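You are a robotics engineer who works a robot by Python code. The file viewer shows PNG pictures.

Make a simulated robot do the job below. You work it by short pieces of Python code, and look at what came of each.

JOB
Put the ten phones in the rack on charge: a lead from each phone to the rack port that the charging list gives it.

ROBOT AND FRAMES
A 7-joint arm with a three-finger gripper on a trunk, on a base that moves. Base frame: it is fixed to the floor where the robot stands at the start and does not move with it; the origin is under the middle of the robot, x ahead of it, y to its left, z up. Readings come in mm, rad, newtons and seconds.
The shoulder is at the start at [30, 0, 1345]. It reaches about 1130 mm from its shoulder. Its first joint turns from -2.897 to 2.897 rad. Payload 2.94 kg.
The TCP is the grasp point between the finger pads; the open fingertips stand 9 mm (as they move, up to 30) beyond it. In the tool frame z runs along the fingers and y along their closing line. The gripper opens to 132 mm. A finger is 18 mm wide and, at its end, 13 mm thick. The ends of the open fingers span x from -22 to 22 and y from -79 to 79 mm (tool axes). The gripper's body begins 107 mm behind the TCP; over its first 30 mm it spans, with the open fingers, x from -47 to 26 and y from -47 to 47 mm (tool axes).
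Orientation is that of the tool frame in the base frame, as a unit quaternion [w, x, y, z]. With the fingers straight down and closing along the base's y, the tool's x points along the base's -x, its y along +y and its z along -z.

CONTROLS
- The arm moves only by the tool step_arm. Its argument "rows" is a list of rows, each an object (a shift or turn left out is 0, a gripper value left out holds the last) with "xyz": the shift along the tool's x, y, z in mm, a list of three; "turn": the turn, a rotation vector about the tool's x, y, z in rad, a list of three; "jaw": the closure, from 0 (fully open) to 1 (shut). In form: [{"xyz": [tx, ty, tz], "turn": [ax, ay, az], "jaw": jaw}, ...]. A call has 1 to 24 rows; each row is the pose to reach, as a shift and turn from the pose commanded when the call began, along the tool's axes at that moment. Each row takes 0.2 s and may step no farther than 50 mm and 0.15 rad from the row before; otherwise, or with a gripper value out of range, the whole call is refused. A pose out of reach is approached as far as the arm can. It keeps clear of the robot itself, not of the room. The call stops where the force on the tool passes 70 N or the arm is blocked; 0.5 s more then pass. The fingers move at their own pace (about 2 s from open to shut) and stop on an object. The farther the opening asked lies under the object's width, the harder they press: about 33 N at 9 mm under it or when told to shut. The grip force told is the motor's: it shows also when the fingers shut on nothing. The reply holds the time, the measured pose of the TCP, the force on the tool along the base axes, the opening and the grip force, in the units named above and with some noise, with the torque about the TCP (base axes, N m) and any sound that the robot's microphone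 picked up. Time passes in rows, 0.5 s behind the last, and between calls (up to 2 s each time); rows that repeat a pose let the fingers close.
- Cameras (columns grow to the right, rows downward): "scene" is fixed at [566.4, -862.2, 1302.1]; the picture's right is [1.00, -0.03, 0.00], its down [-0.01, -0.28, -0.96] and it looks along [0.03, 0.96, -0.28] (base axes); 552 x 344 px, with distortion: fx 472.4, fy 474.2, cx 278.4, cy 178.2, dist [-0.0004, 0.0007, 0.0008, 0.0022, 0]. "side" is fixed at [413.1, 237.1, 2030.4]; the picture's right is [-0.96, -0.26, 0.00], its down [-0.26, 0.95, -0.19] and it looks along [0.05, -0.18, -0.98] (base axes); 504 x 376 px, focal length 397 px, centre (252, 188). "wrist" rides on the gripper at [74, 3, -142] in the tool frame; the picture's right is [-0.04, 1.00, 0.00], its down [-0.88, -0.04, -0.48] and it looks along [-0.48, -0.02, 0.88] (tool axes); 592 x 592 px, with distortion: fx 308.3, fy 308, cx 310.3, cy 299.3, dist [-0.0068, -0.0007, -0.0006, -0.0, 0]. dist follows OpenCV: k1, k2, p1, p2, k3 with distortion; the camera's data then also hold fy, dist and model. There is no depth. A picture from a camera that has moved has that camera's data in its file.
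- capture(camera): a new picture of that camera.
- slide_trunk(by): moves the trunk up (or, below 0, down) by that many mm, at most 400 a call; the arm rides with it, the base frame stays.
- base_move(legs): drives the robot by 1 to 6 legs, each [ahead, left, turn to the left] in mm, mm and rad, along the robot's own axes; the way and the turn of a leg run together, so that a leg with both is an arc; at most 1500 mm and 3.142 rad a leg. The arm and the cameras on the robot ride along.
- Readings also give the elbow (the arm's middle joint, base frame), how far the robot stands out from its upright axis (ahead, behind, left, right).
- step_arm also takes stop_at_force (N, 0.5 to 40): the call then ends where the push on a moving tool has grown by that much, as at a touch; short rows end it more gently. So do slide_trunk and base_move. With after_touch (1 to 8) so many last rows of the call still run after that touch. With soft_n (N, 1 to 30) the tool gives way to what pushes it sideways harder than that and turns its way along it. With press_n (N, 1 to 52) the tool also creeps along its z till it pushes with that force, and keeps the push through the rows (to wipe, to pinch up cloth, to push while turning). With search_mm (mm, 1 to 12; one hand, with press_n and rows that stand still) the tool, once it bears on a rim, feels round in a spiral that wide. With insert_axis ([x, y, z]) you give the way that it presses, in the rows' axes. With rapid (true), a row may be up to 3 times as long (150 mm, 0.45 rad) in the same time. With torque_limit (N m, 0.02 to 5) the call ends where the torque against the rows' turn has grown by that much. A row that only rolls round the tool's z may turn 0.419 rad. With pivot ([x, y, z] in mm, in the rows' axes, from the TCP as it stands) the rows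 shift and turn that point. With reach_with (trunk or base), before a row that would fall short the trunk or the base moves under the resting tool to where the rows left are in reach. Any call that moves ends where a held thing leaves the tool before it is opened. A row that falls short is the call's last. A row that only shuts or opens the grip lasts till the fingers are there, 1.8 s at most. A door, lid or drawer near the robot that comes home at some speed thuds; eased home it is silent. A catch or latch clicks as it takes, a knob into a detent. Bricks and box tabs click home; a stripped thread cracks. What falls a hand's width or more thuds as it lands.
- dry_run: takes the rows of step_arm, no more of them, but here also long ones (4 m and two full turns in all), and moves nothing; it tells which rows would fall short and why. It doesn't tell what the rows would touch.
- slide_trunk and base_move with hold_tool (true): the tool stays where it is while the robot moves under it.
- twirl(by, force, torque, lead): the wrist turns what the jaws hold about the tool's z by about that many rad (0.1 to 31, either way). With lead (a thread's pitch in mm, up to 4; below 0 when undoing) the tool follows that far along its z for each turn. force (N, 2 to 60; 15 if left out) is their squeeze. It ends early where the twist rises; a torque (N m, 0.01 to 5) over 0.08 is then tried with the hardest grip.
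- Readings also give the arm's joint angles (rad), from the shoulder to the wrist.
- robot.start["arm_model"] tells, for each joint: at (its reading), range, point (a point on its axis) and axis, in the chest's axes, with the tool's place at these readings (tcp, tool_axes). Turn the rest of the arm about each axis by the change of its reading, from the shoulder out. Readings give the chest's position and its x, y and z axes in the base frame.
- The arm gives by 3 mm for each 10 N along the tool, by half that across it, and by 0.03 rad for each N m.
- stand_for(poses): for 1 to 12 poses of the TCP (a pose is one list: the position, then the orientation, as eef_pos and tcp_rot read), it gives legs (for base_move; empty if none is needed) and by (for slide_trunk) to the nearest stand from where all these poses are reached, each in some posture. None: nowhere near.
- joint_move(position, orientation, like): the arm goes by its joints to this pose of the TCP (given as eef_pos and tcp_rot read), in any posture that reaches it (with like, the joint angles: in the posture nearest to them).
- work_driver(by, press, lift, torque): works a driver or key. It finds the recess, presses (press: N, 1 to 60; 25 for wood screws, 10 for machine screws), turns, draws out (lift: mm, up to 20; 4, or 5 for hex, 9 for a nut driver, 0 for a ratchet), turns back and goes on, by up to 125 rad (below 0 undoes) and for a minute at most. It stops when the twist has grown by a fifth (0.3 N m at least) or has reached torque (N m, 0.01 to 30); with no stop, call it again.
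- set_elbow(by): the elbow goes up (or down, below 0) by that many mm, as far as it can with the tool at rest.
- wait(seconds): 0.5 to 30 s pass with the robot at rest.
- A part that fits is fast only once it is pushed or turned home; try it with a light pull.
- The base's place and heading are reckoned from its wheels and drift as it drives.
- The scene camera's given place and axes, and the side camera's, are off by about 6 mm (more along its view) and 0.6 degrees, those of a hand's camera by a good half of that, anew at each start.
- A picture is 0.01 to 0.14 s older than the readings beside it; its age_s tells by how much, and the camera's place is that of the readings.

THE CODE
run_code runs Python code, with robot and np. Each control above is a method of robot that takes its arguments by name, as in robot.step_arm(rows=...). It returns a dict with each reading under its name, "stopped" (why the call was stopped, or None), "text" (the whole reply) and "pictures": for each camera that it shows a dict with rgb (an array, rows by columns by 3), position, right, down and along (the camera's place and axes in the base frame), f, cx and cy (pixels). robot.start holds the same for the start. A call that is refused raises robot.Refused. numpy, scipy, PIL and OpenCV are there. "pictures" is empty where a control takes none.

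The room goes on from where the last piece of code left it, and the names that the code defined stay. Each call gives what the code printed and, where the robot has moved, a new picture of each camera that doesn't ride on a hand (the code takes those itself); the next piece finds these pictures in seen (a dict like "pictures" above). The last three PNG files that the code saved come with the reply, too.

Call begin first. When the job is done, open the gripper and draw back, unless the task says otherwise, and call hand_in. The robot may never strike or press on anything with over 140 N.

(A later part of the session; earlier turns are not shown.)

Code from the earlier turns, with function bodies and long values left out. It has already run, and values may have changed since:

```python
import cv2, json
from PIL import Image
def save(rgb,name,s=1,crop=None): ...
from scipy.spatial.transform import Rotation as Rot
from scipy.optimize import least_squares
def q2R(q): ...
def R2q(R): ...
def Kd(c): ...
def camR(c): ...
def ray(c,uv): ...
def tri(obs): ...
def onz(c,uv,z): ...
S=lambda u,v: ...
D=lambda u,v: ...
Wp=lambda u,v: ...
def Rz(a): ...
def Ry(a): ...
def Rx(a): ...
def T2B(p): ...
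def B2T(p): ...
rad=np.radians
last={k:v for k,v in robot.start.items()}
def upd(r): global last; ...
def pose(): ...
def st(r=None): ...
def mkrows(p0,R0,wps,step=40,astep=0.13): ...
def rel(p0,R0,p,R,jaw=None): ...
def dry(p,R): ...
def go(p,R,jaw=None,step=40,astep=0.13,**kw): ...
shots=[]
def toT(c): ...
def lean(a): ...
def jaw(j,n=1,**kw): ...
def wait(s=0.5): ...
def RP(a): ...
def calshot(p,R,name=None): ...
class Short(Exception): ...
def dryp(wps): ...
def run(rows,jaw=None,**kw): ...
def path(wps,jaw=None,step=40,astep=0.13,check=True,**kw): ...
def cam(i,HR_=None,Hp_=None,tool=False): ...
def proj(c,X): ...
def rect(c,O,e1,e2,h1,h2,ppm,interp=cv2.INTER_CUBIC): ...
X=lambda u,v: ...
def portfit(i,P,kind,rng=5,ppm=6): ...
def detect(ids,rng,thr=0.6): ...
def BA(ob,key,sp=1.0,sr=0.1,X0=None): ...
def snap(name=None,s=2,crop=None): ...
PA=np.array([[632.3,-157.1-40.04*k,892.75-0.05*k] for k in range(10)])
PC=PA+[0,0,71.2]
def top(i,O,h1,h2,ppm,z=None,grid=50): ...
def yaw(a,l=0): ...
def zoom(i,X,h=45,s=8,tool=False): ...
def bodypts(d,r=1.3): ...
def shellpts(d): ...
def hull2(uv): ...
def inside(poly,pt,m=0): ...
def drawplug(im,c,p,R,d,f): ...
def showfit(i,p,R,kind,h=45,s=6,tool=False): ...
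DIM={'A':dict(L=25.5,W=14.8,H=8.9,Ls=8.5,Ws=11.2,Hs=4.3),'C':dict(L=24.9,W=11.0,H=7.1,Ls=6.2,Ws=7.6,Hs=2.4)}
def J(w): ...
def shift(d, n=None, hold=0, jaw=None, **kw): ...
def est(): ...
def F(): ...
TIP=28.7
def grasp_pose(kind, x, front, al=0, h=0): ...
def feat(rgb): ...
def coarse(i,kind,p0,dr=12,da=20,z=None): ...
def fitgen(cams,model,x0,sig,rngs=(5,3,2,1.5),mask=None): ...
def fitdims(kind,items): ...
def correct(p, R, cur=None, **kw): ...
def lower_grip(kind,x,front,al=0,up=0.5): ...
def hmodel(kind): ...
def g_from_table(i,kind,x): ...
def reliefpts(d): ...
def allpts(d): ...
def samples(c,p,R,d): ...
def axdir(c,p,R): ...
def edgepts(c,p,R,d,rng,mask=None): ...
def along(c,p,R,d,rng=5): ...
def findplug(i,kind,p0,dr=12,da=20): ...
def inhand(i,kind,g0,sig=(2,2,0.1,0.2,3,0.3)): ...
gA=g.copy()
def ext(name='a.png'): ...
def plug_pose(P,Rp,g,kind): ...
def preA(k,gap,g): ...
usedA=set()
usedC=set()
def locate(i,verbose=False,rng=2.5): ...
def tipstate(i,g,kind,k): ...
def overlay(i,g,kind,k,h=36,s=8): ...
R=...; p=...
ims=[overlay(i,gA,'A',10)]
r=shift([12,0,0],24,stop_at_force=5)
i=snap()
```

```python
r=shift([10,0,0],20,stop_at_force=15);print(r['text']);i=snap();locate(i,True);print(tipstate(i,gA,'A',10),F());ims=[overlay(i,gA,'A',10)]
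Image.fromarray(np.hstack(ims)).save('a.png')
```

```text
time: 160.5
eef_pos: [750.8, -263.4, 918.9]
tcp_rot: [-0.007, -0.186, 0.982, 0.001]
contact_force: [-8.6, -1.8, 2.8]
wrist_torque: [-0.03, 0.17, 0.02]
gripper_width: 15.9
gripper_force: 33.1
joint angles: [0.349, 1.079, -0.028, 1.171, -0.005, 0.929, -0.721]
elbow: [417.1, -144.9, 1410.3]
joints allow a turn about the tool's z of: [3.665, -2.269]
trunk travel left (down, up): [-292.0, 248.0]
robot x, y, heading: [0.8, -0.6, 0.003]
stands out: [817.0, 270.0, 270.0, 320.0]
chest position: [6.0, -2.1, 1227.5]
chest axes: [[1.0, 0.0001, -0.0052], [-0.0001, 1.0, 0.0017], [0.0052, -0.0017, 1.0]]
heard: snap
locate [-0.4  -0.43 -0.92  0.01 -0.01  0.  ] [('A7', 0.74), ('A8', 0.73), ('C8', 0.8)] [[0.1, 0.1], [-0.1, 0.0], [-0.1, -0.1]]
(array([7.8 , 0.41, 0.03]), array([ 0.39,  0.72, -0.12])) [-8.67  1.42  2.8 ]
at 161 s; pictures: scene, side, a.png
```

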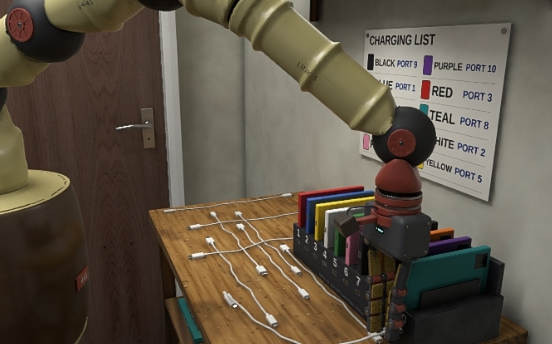

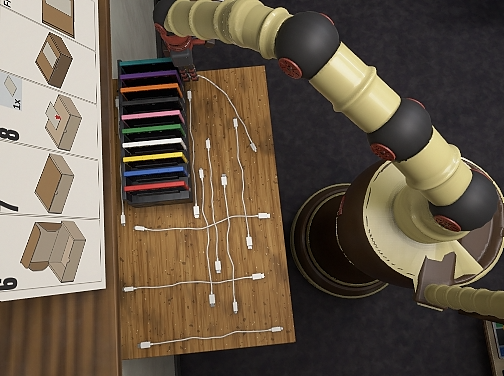

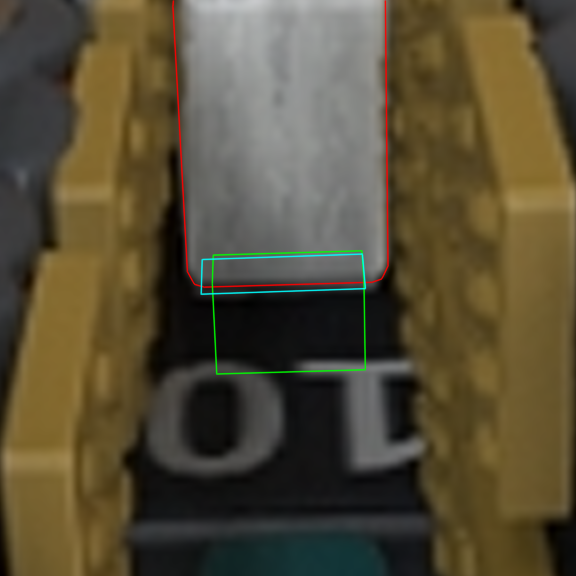

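```python
def heard(r=None):
    r=r or last
    return [l for l in r['text'].split('\n') if 'heard' in l]
def probe(du,k,g,kind):
    shift([du,0,0],1,hold=3);i=snap();locate(i);print(du,tipstate(i,g,kind,k)[0],F(),heard())
probe(1,10,gA,'A');probe(-2,10,gA,'A');probe(-1,10,gA,'A');probe(-0.7,10,gA,'A')
```

```text
1 [7.92 0.   0.64] [-10.97  -0.19   2.46] []
-2 [8.1  0.15 0.42] [-6.1  -1.51  1.33] []
-1 [8.09 0.12 0.45] [-3.74 -1.81  1.35] []
-0.7 [8.29 0.28 0.1 ] [-1.77 -1.13  0.74] []
at 164 s; pictures: scene, side
```

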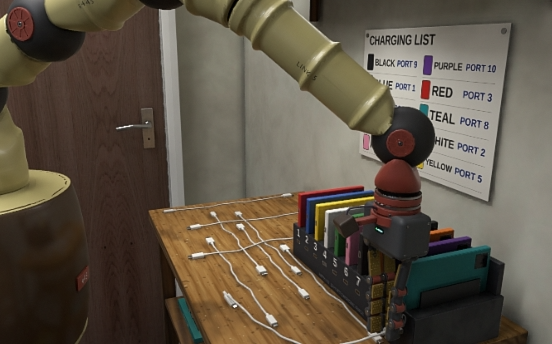

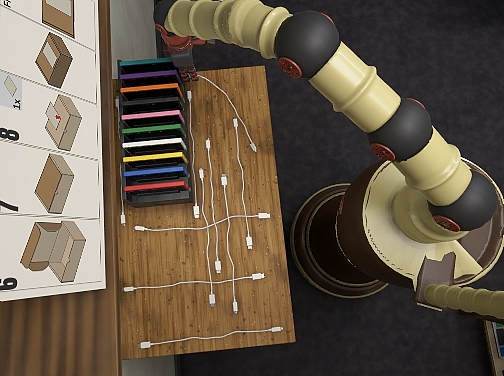

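```python
probe(-1.7,10,gA,'A');probe(1.0,10,gA,'A')
jaw(J(23));st();usedA.add(10)
shift([-2,0,20],4,stop_at_force=4);st();i=snap('b.png',4,(200,160,420,380))
shift([-25,0,70],5,stop_at_force=5);st()
go([500,-400,1040],yaw(0),jaw=J(60));wait(.5);i=snap('c.png',1.5);Image.fromarray(top(i,[510,-340],230,150,3)).save('a.png')
```

```text
-1.7 [8.22 0.12 0.33] [ 1.11 -0.89  0.06] []
1.0 [8.21 0.11 0.36] [ 2.42 -0.99 -0.2 ] []
t 166.9 p [ 605.69 -517.01  917.9 ] z [-0.01  0.   -1.  ] x [-1.   -0.01  0.01] F [-0.2  -0.24 -0.1 ] w 23.9 gf 0.0 stop None q [ 0.35  1.07 -0.02  1.19 -0.    0.91 -0.72]
t 168.2 p [ 603.99 -516.14  938.1 ] z [-0.01  0.   -1.  ] x [-1.   -0.01  0.01] F [ 0.32 -0.55 -0.1 ] w 23.5 gf 0.0 stop None q [ 0.35  1.04 -0.02  1.2  -0.    0.93 -0.73]
t 171.8 p [ 578.59 -515.56 1007.4 ] z [-0.01  0.   -1.  ] x [-1.   -0.01  0.01] F [-0.45 -0.04 -0.5 ] w 23.5 gf 0.0 stop None q [ 0.37  0.91 -0.03  1.28 -0.    0.98 -0.75]
at 174 s; pictures: scene, side, b.png, c.png, a.png
```

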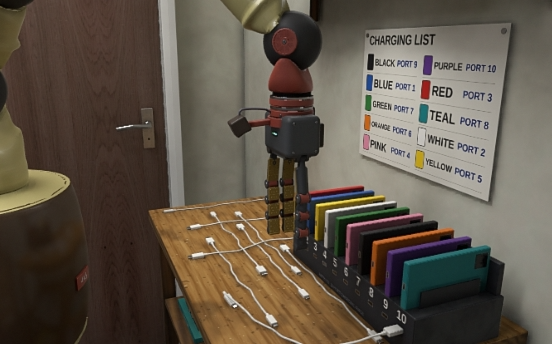

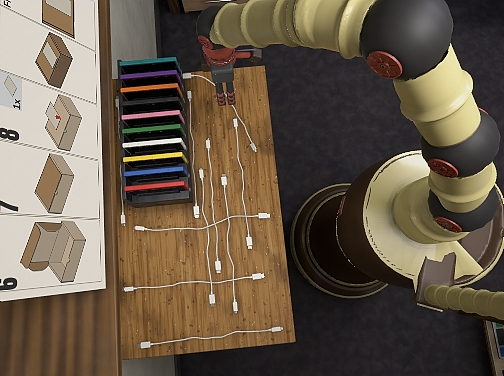

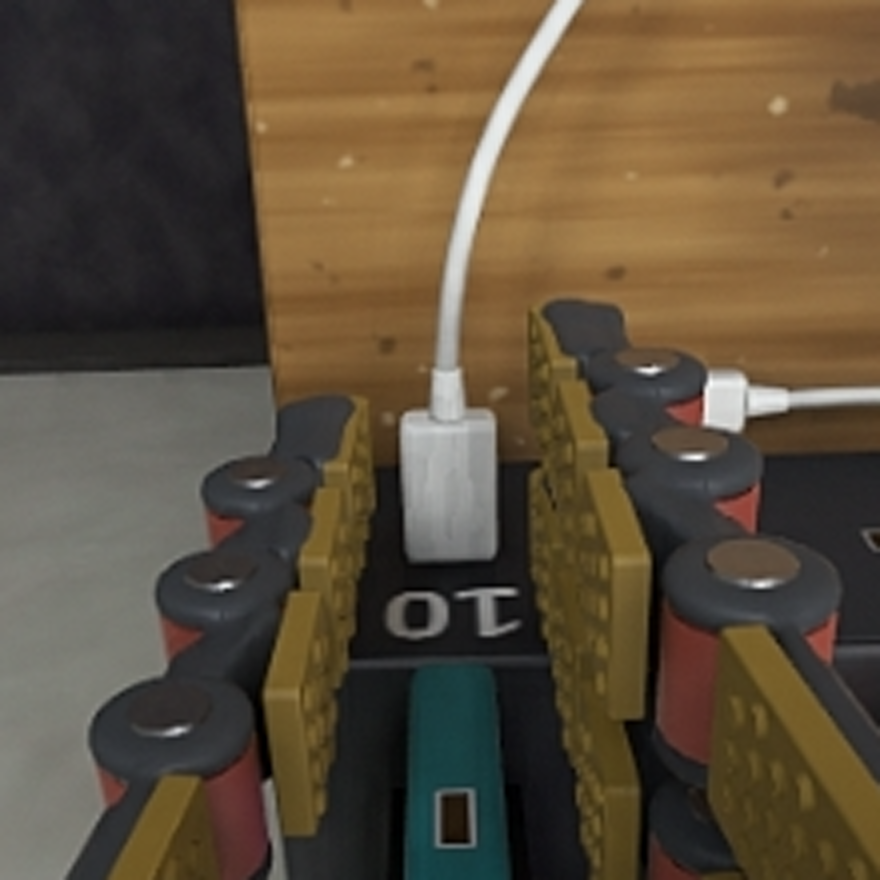

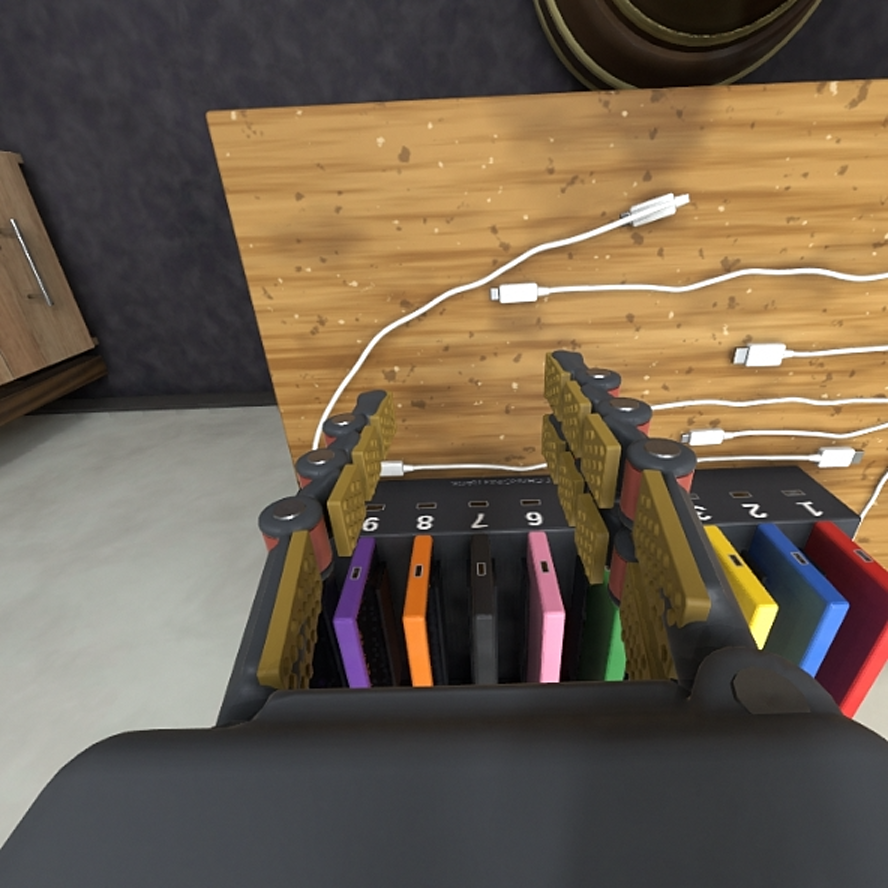

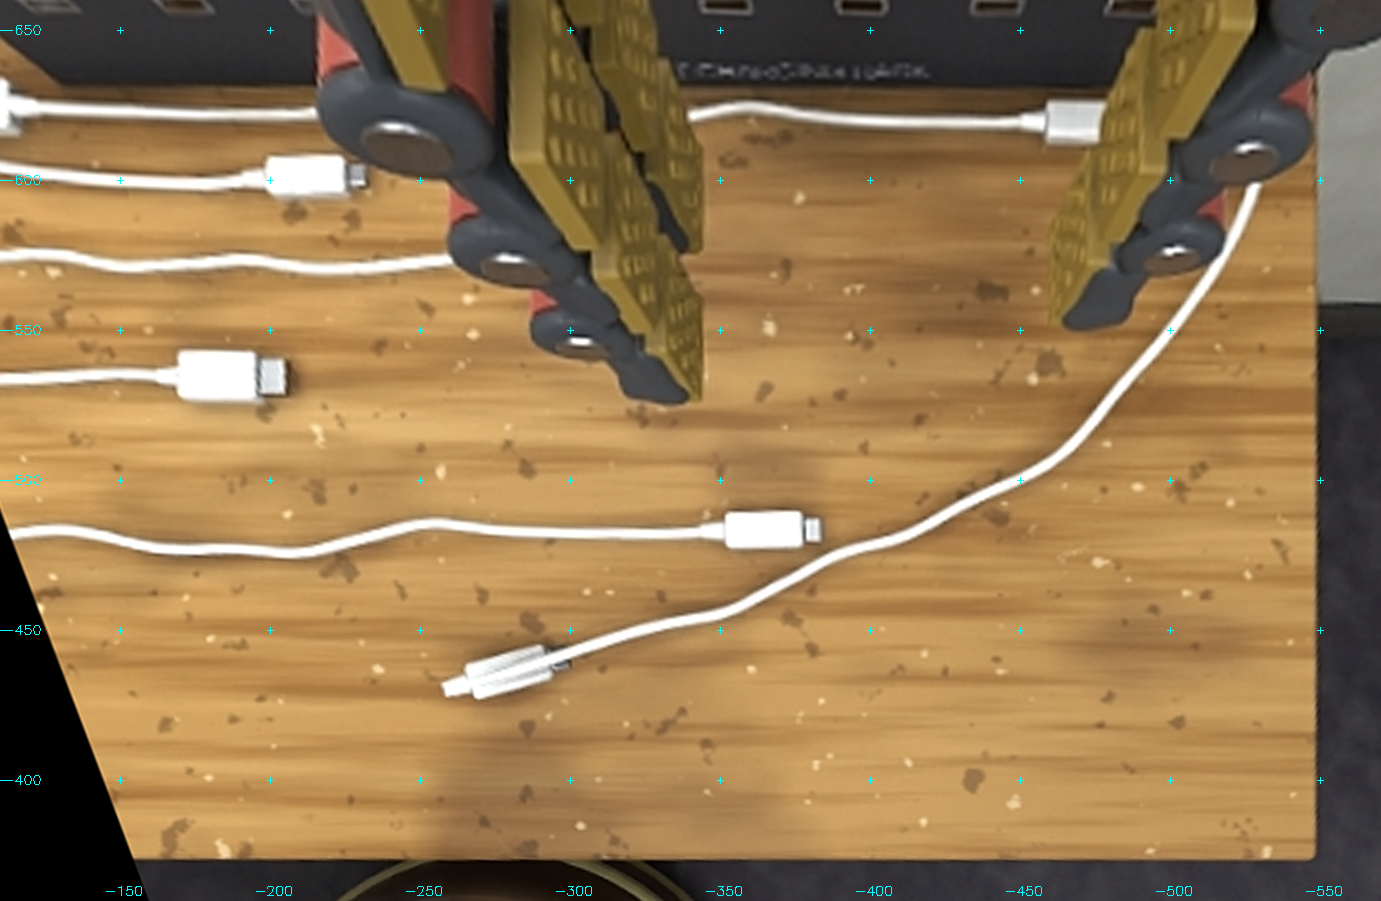

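```python
go([470,-280,930],lean(30));wait(.5);j1=snap()
go([440,-280,915],yaw(-75));wait(.5);j2=snap()
Image.fromarray(np.hstack([zoom(j1,[436,-278,855],55,7),zoom(j2,[436,-278,855],55,7)])).save('a.png')
```

```text
at 181 s; pictures: scene, side, a.png
```

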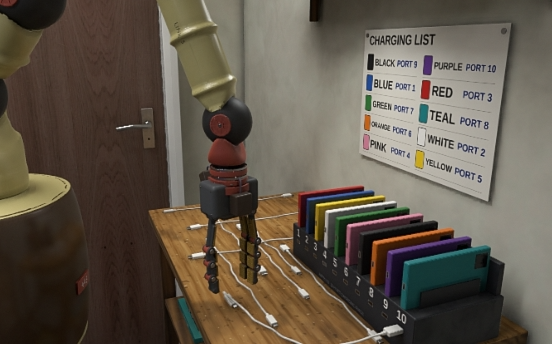

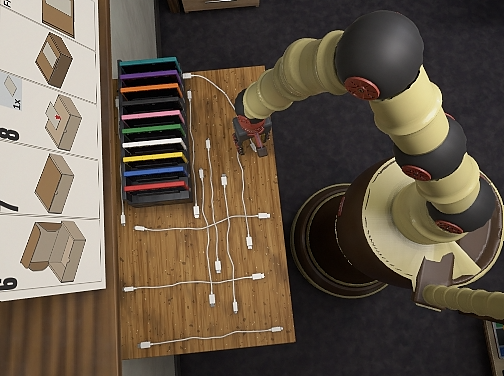

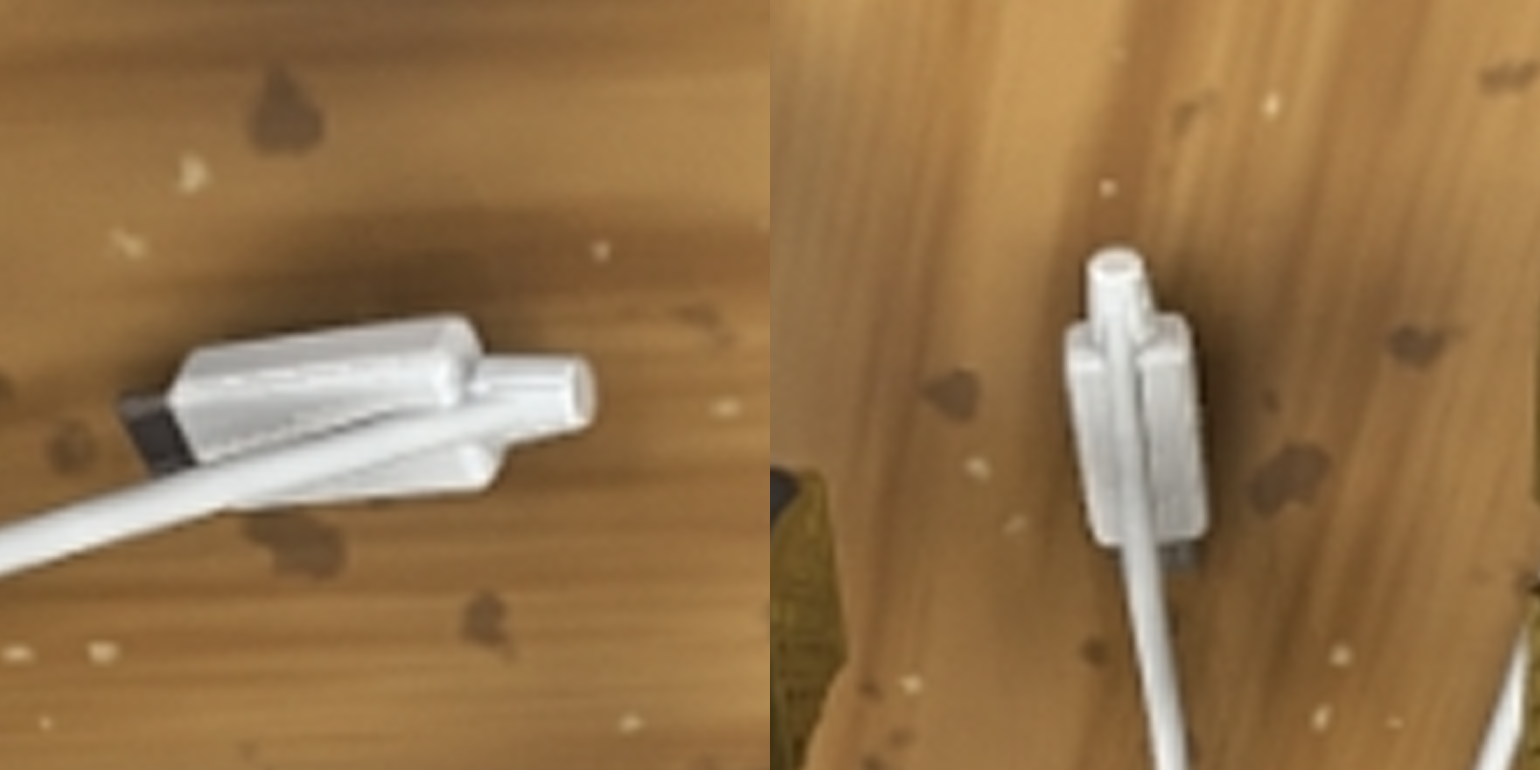

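```python
def pick(kind,x0,front,al=0,wopen=None,dr=12,da=20,hover=25,press=False):
    wopen=wopen or DIM[kind]['W']+8
    go(*grasp_pose(kind,x0,front,al,hover),jaw=J(wopen),step=30);wait(.5);p,R,i=est()
    x,info,im=findplug(i,kind,x0,dr,da);print('hover',x,info)
    if info['sc']<0.6 or info['rms']>0.45:
        Image.fromarray(im).save('a.png');raise Short('poor fit')
    for h in(12,5):
        correct(*grasp_pose(kind,x,front,al,h),cur=(p,R),stop_at_force=4)
        if last['stopped']: st();raise Short('touch on the way down')
        p,R,i=est();x,info,im=findplug(i,kind,x,3,4)
    correct(*grasp_pose(kind,x,front,al,2.5),cur=(p,R),stop_at_force=4)
    r=shift([0,0,-5],10,stop_at_force=2)
    p,R,i=est();h=(p-grasp_pose(kind,x,front,al,0)[0])[2]
    x,info,im0=findplug(i,kind,x,3,4);g0=g_from_table(i,kind,x)
    print('touch',bool(r['stopped']),'h',round(h,1),'F',F(),'g0',g0,info)
    if not r['stopped'] or h>2.0:
        Image.fromarray(im0).save('a.png');raise Short('table not where expected')
    a=rad(al);got=-g0[0]*np.cos(a)+(g0[2]-(TIP+22*np.tan(a)-DIM[kind]['H']/2/np.cos(a)))*np.sin(a)
    if abs(got-front)>0.8 or abs(g0[1]+0.6)>1.5:
        d=Rz(rad(x[2]))@np.array([got-front,g0[1]+0.6,0])
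        shift([0,0,1.2],1);shift(d,1,hold=1);shift([0,0,-3],6,stop_at_force=2)
        p,R,i=est();x,info,im0=findplug(i,kind,x,3,4);g0=g_from_table(i,kind,x);print(' trimmed',d,g0,F())
    jaw(1);w=last['gripper_width'];i=snap()
    g0[1]=-0.6
    g,info,im1=inhand(i,kind,g0);print('shut',w,g,info,F())
    shift([0,0,12],4);i=snap();g2,info,im2=inhand(i,kind,g);print('lifted',last['gripper_width'],g2,info)
    return g2,np.hstack([cv2.resize(im0,(576,576)),im1,im2])
go([440,-150,960],yaw(0));go([470,-10,930],yaw(90),jaw=J(24))
gA,im=pick('A',[476,16.5,91],26);Image.fromarray(im).save('a.png')
path([([440,-10,905],yaw(110)),([390,-20,915],yaw(120))],step=10,astep=0.06);st();ext('b.png')
go([385,-40,980],yaw(110),step=10);i=snap('c.png',1.5)
```

```text
hover [475.4   16.79  91.26] {'n': 88, 'rms': 0.24, 'sc': 0.89}
touch True h 0.3 F [0.73 0.79 1.5 ] g0 [-25.95  -0.19  25.12  -0.18   0.     0.  ] {'n': 104, 'rms': 0.28, 'sc': 0.82}
shut 16.2 [-26.47  -0.64  25.03  -0.23  -0.68  -0.01] {'n': 104, 'rms': 0.34} [0.1  0.12 1.18]
lifted 16.2 [-26.46  -0.62  24.95  -0.27  -0.65  -0.04] {'n': 104, 'rms': 0.34}
t 199.2 p [388.57 -20.78 914.7 ] z [ 0.  0. -1.] x [ 0.5  -0.87 -0.  ] F [0.42 0.27 0.7 ] w 16.2 gf 32.8 stop None q [-0.34  0.49  0.04  2.47  0.02  0.14 -2.14]
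at 201 s; pictures: scene, side, a.png, b.png, c.png
```

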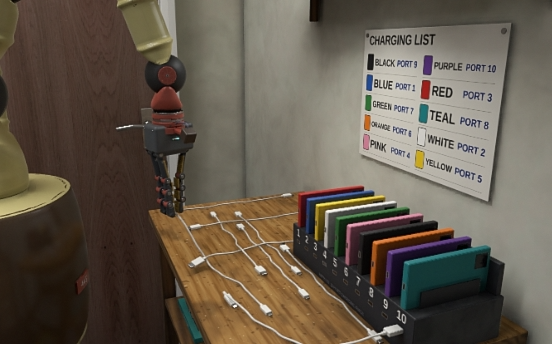

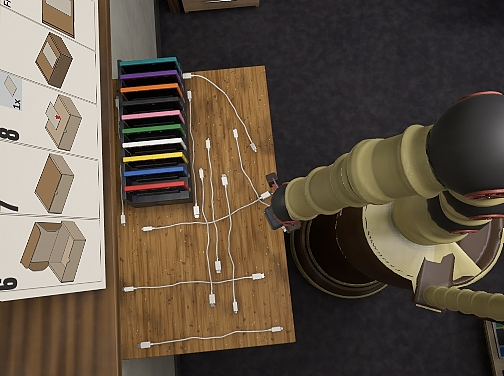

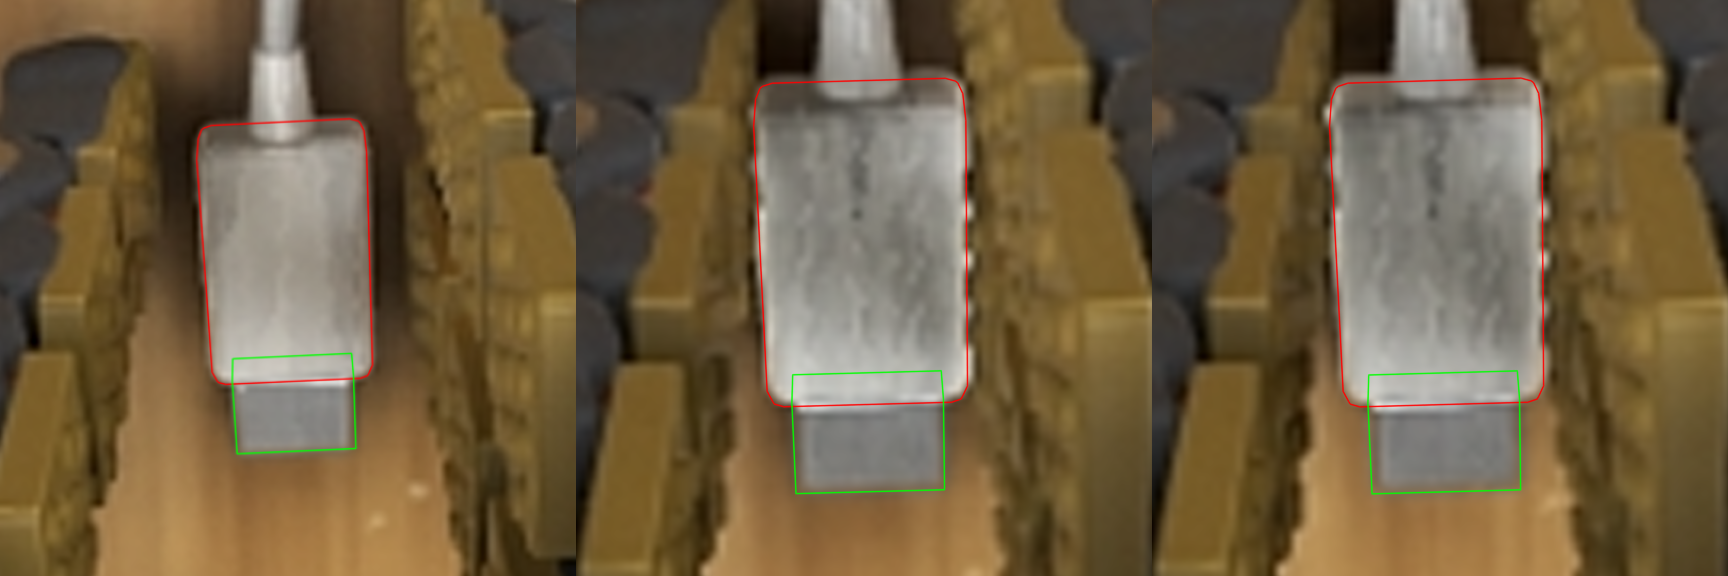

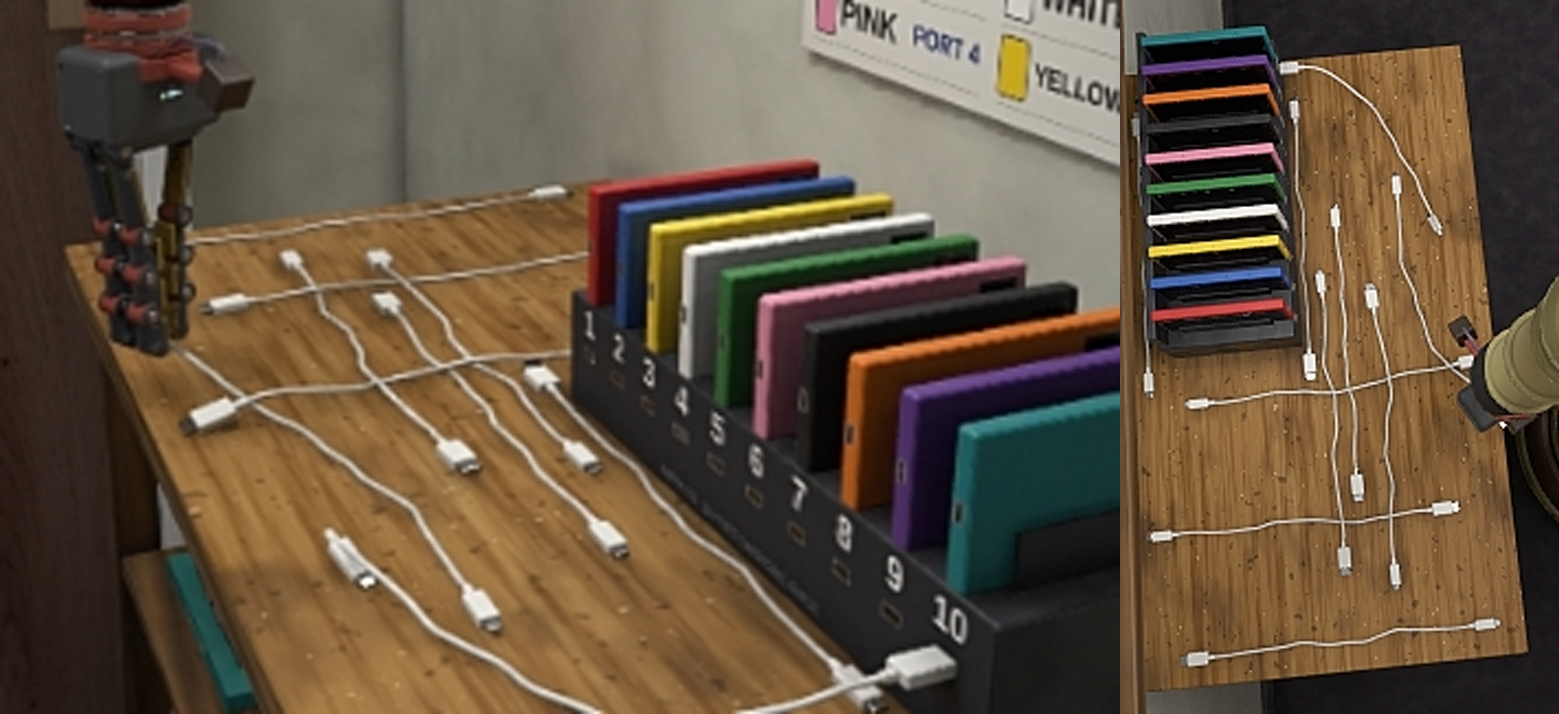

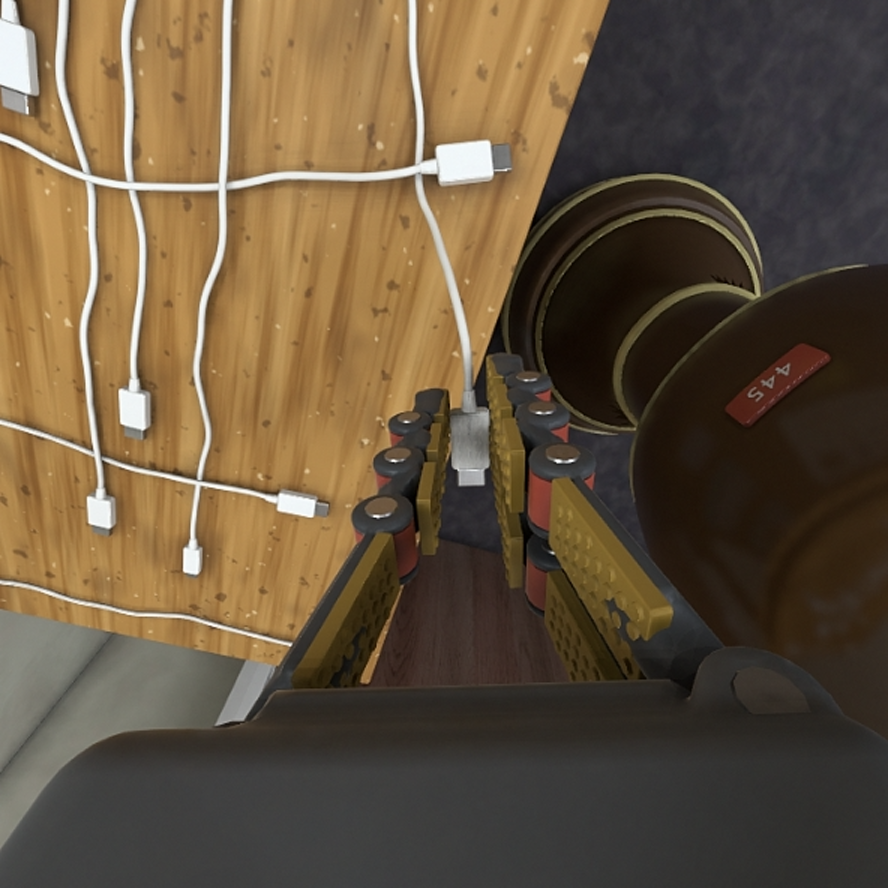

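```python
path([([440,-30,950],yaw(80)),([520,30,930],yaw(75))],step=10,astep=0.06);ext('a.png')
path([([540,200,950],yaw(80))],step=10,astep=0.06);ext('b.png')
path([([540,220,1100],yaw(80))],step=10,astep=0.06);i=snap('c.png',1.5);st()
```

```text
t 214.2 p [ 538.69  219.92 1100.6 ] z [ 0. -0. -1.] x [-0.18 -0.98  0.  ] F [ 0.59 -0.98 -0.8 ] w 16.2 gf 32.1 stop None q [-0.79  0.46 -0.11  1.94 -0.    0.84 -0.97]
at 214 s; pictures: scene, side, a.png, b.png, c.png
```

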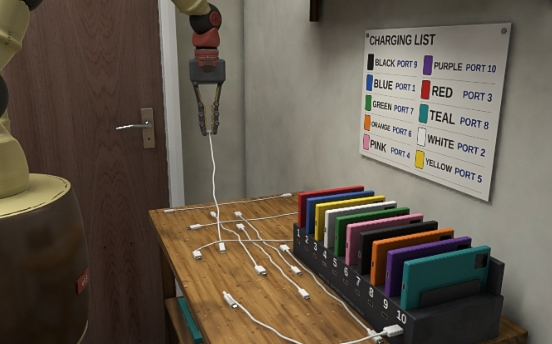

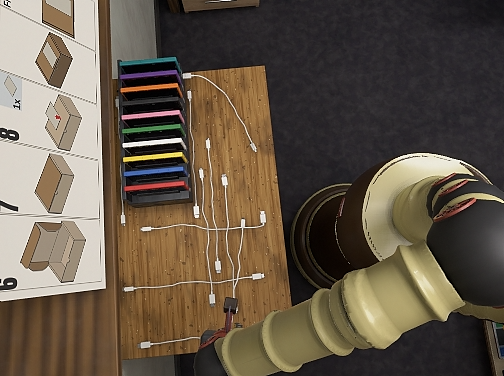

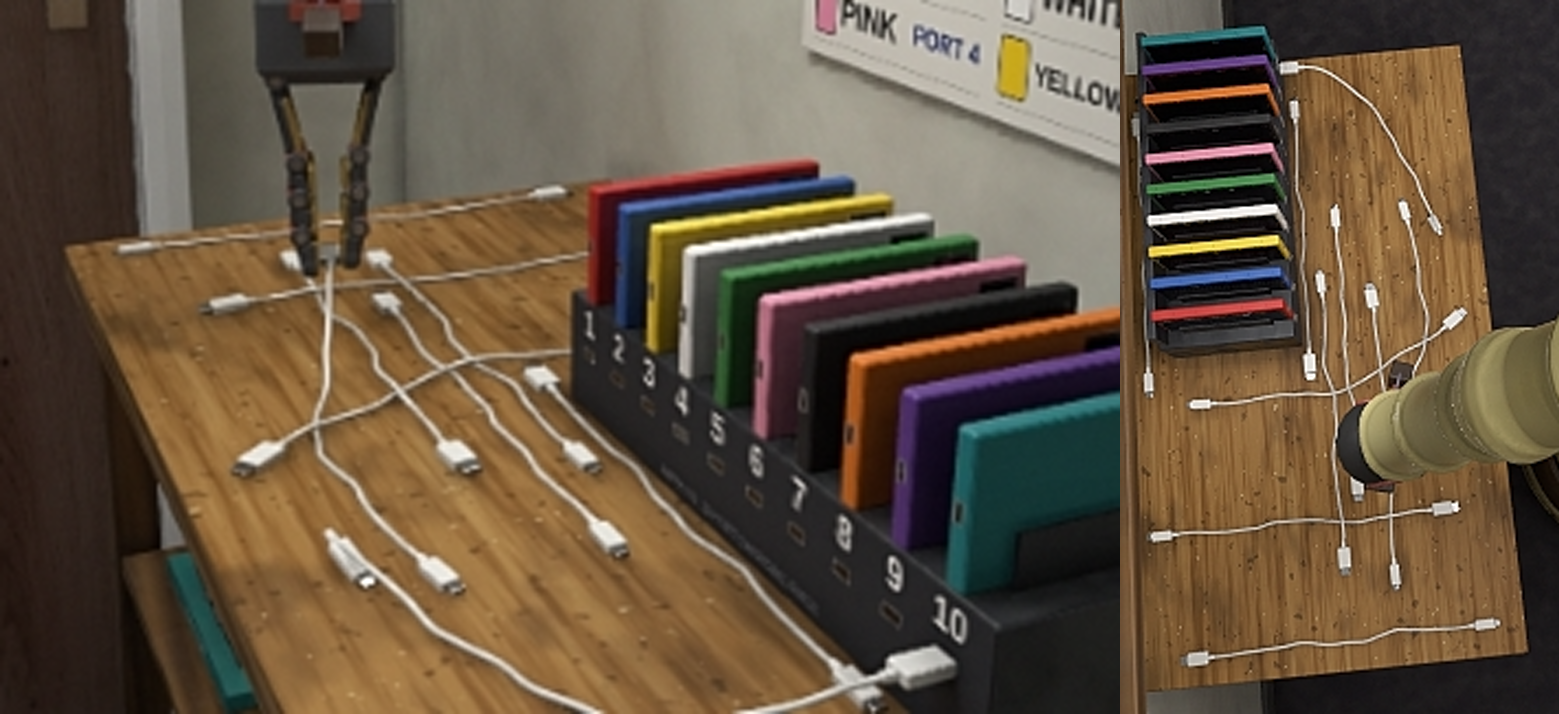

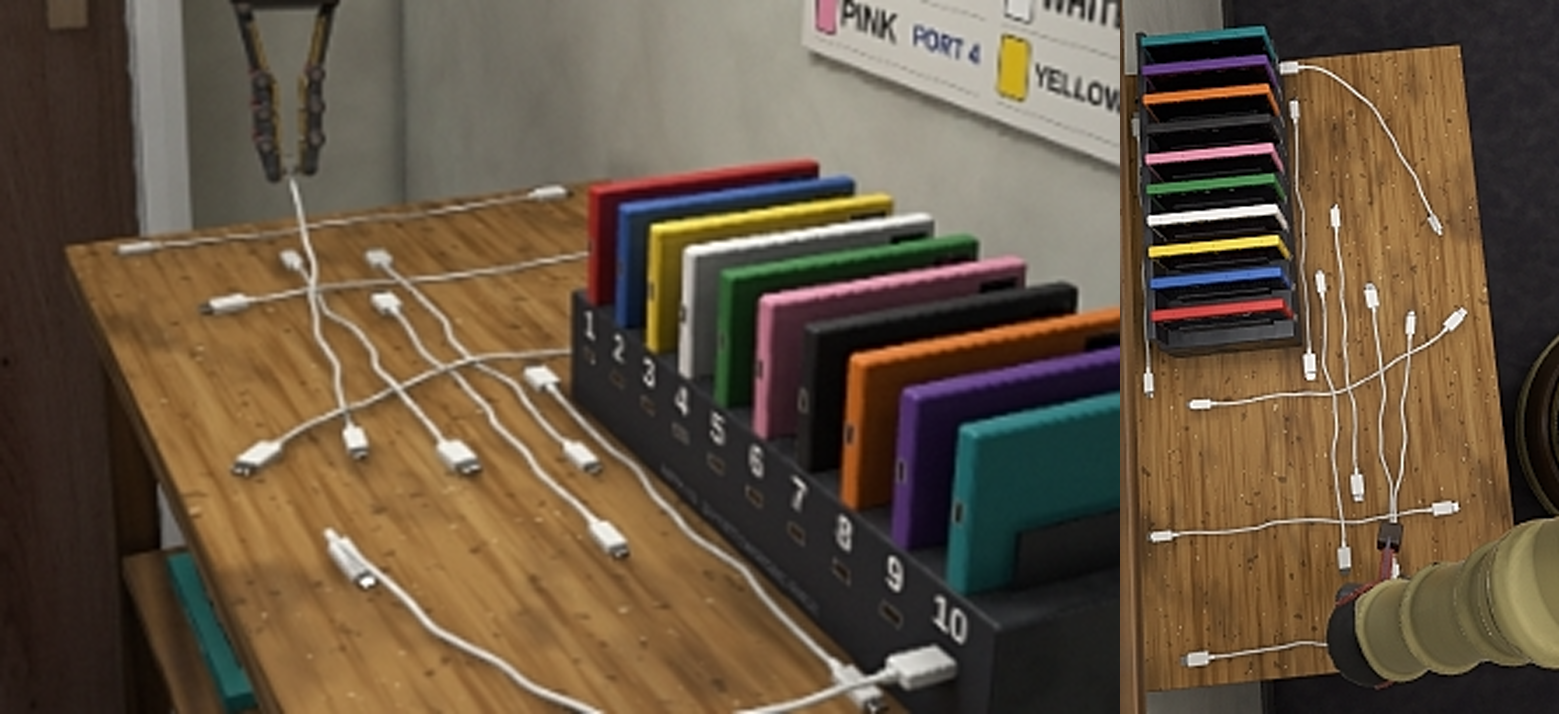

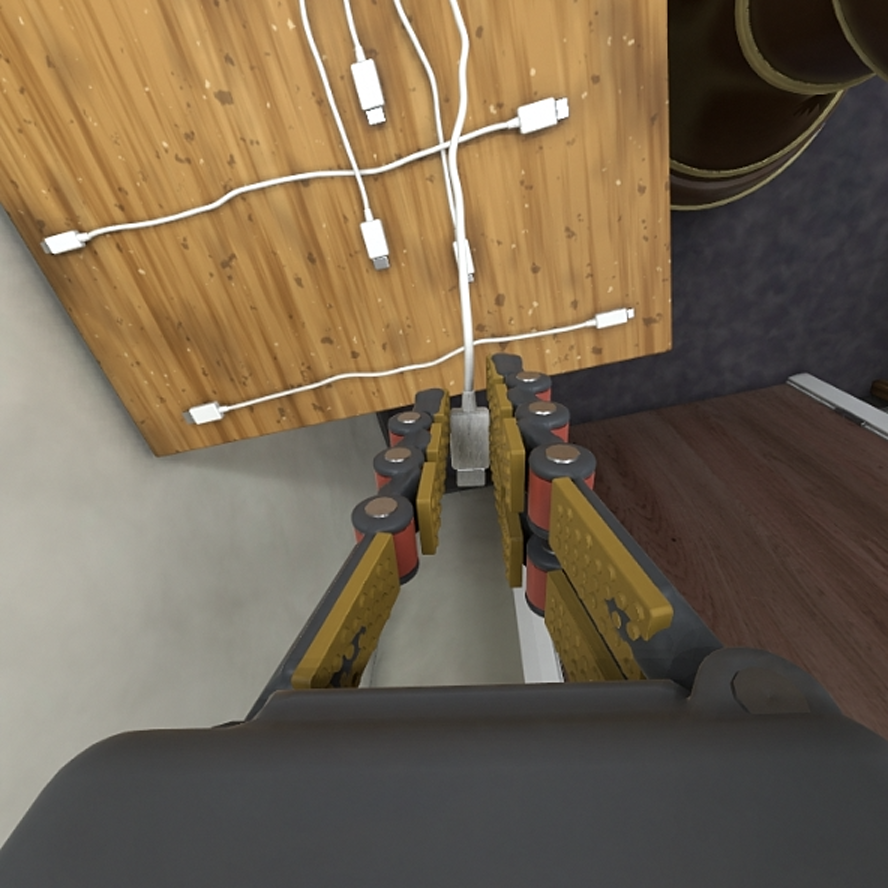

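```python
path([([530,220,1180],yaw(80))],step=8,astep=0.06);ext('a.png')
path([([510,150,1260],yaw(60))],step=8,astep=0.06);wait(1);ext('b.png');i=snap('c.png',1.5);st()
```

```text
t 221.2 p [ 509.27  149.81 1261.3 ] z [-0. -0. -1.] x [-0.49 -0.87  0.  ] F [ 0.   0.  -0.5] w 16.2 gf 32.7 stop None q [-0.69  0.24 -0.19  1.93  0.    1.16 -0.73]
at 221 s; pictures: scene, side, a.png, b.png, c.png
```

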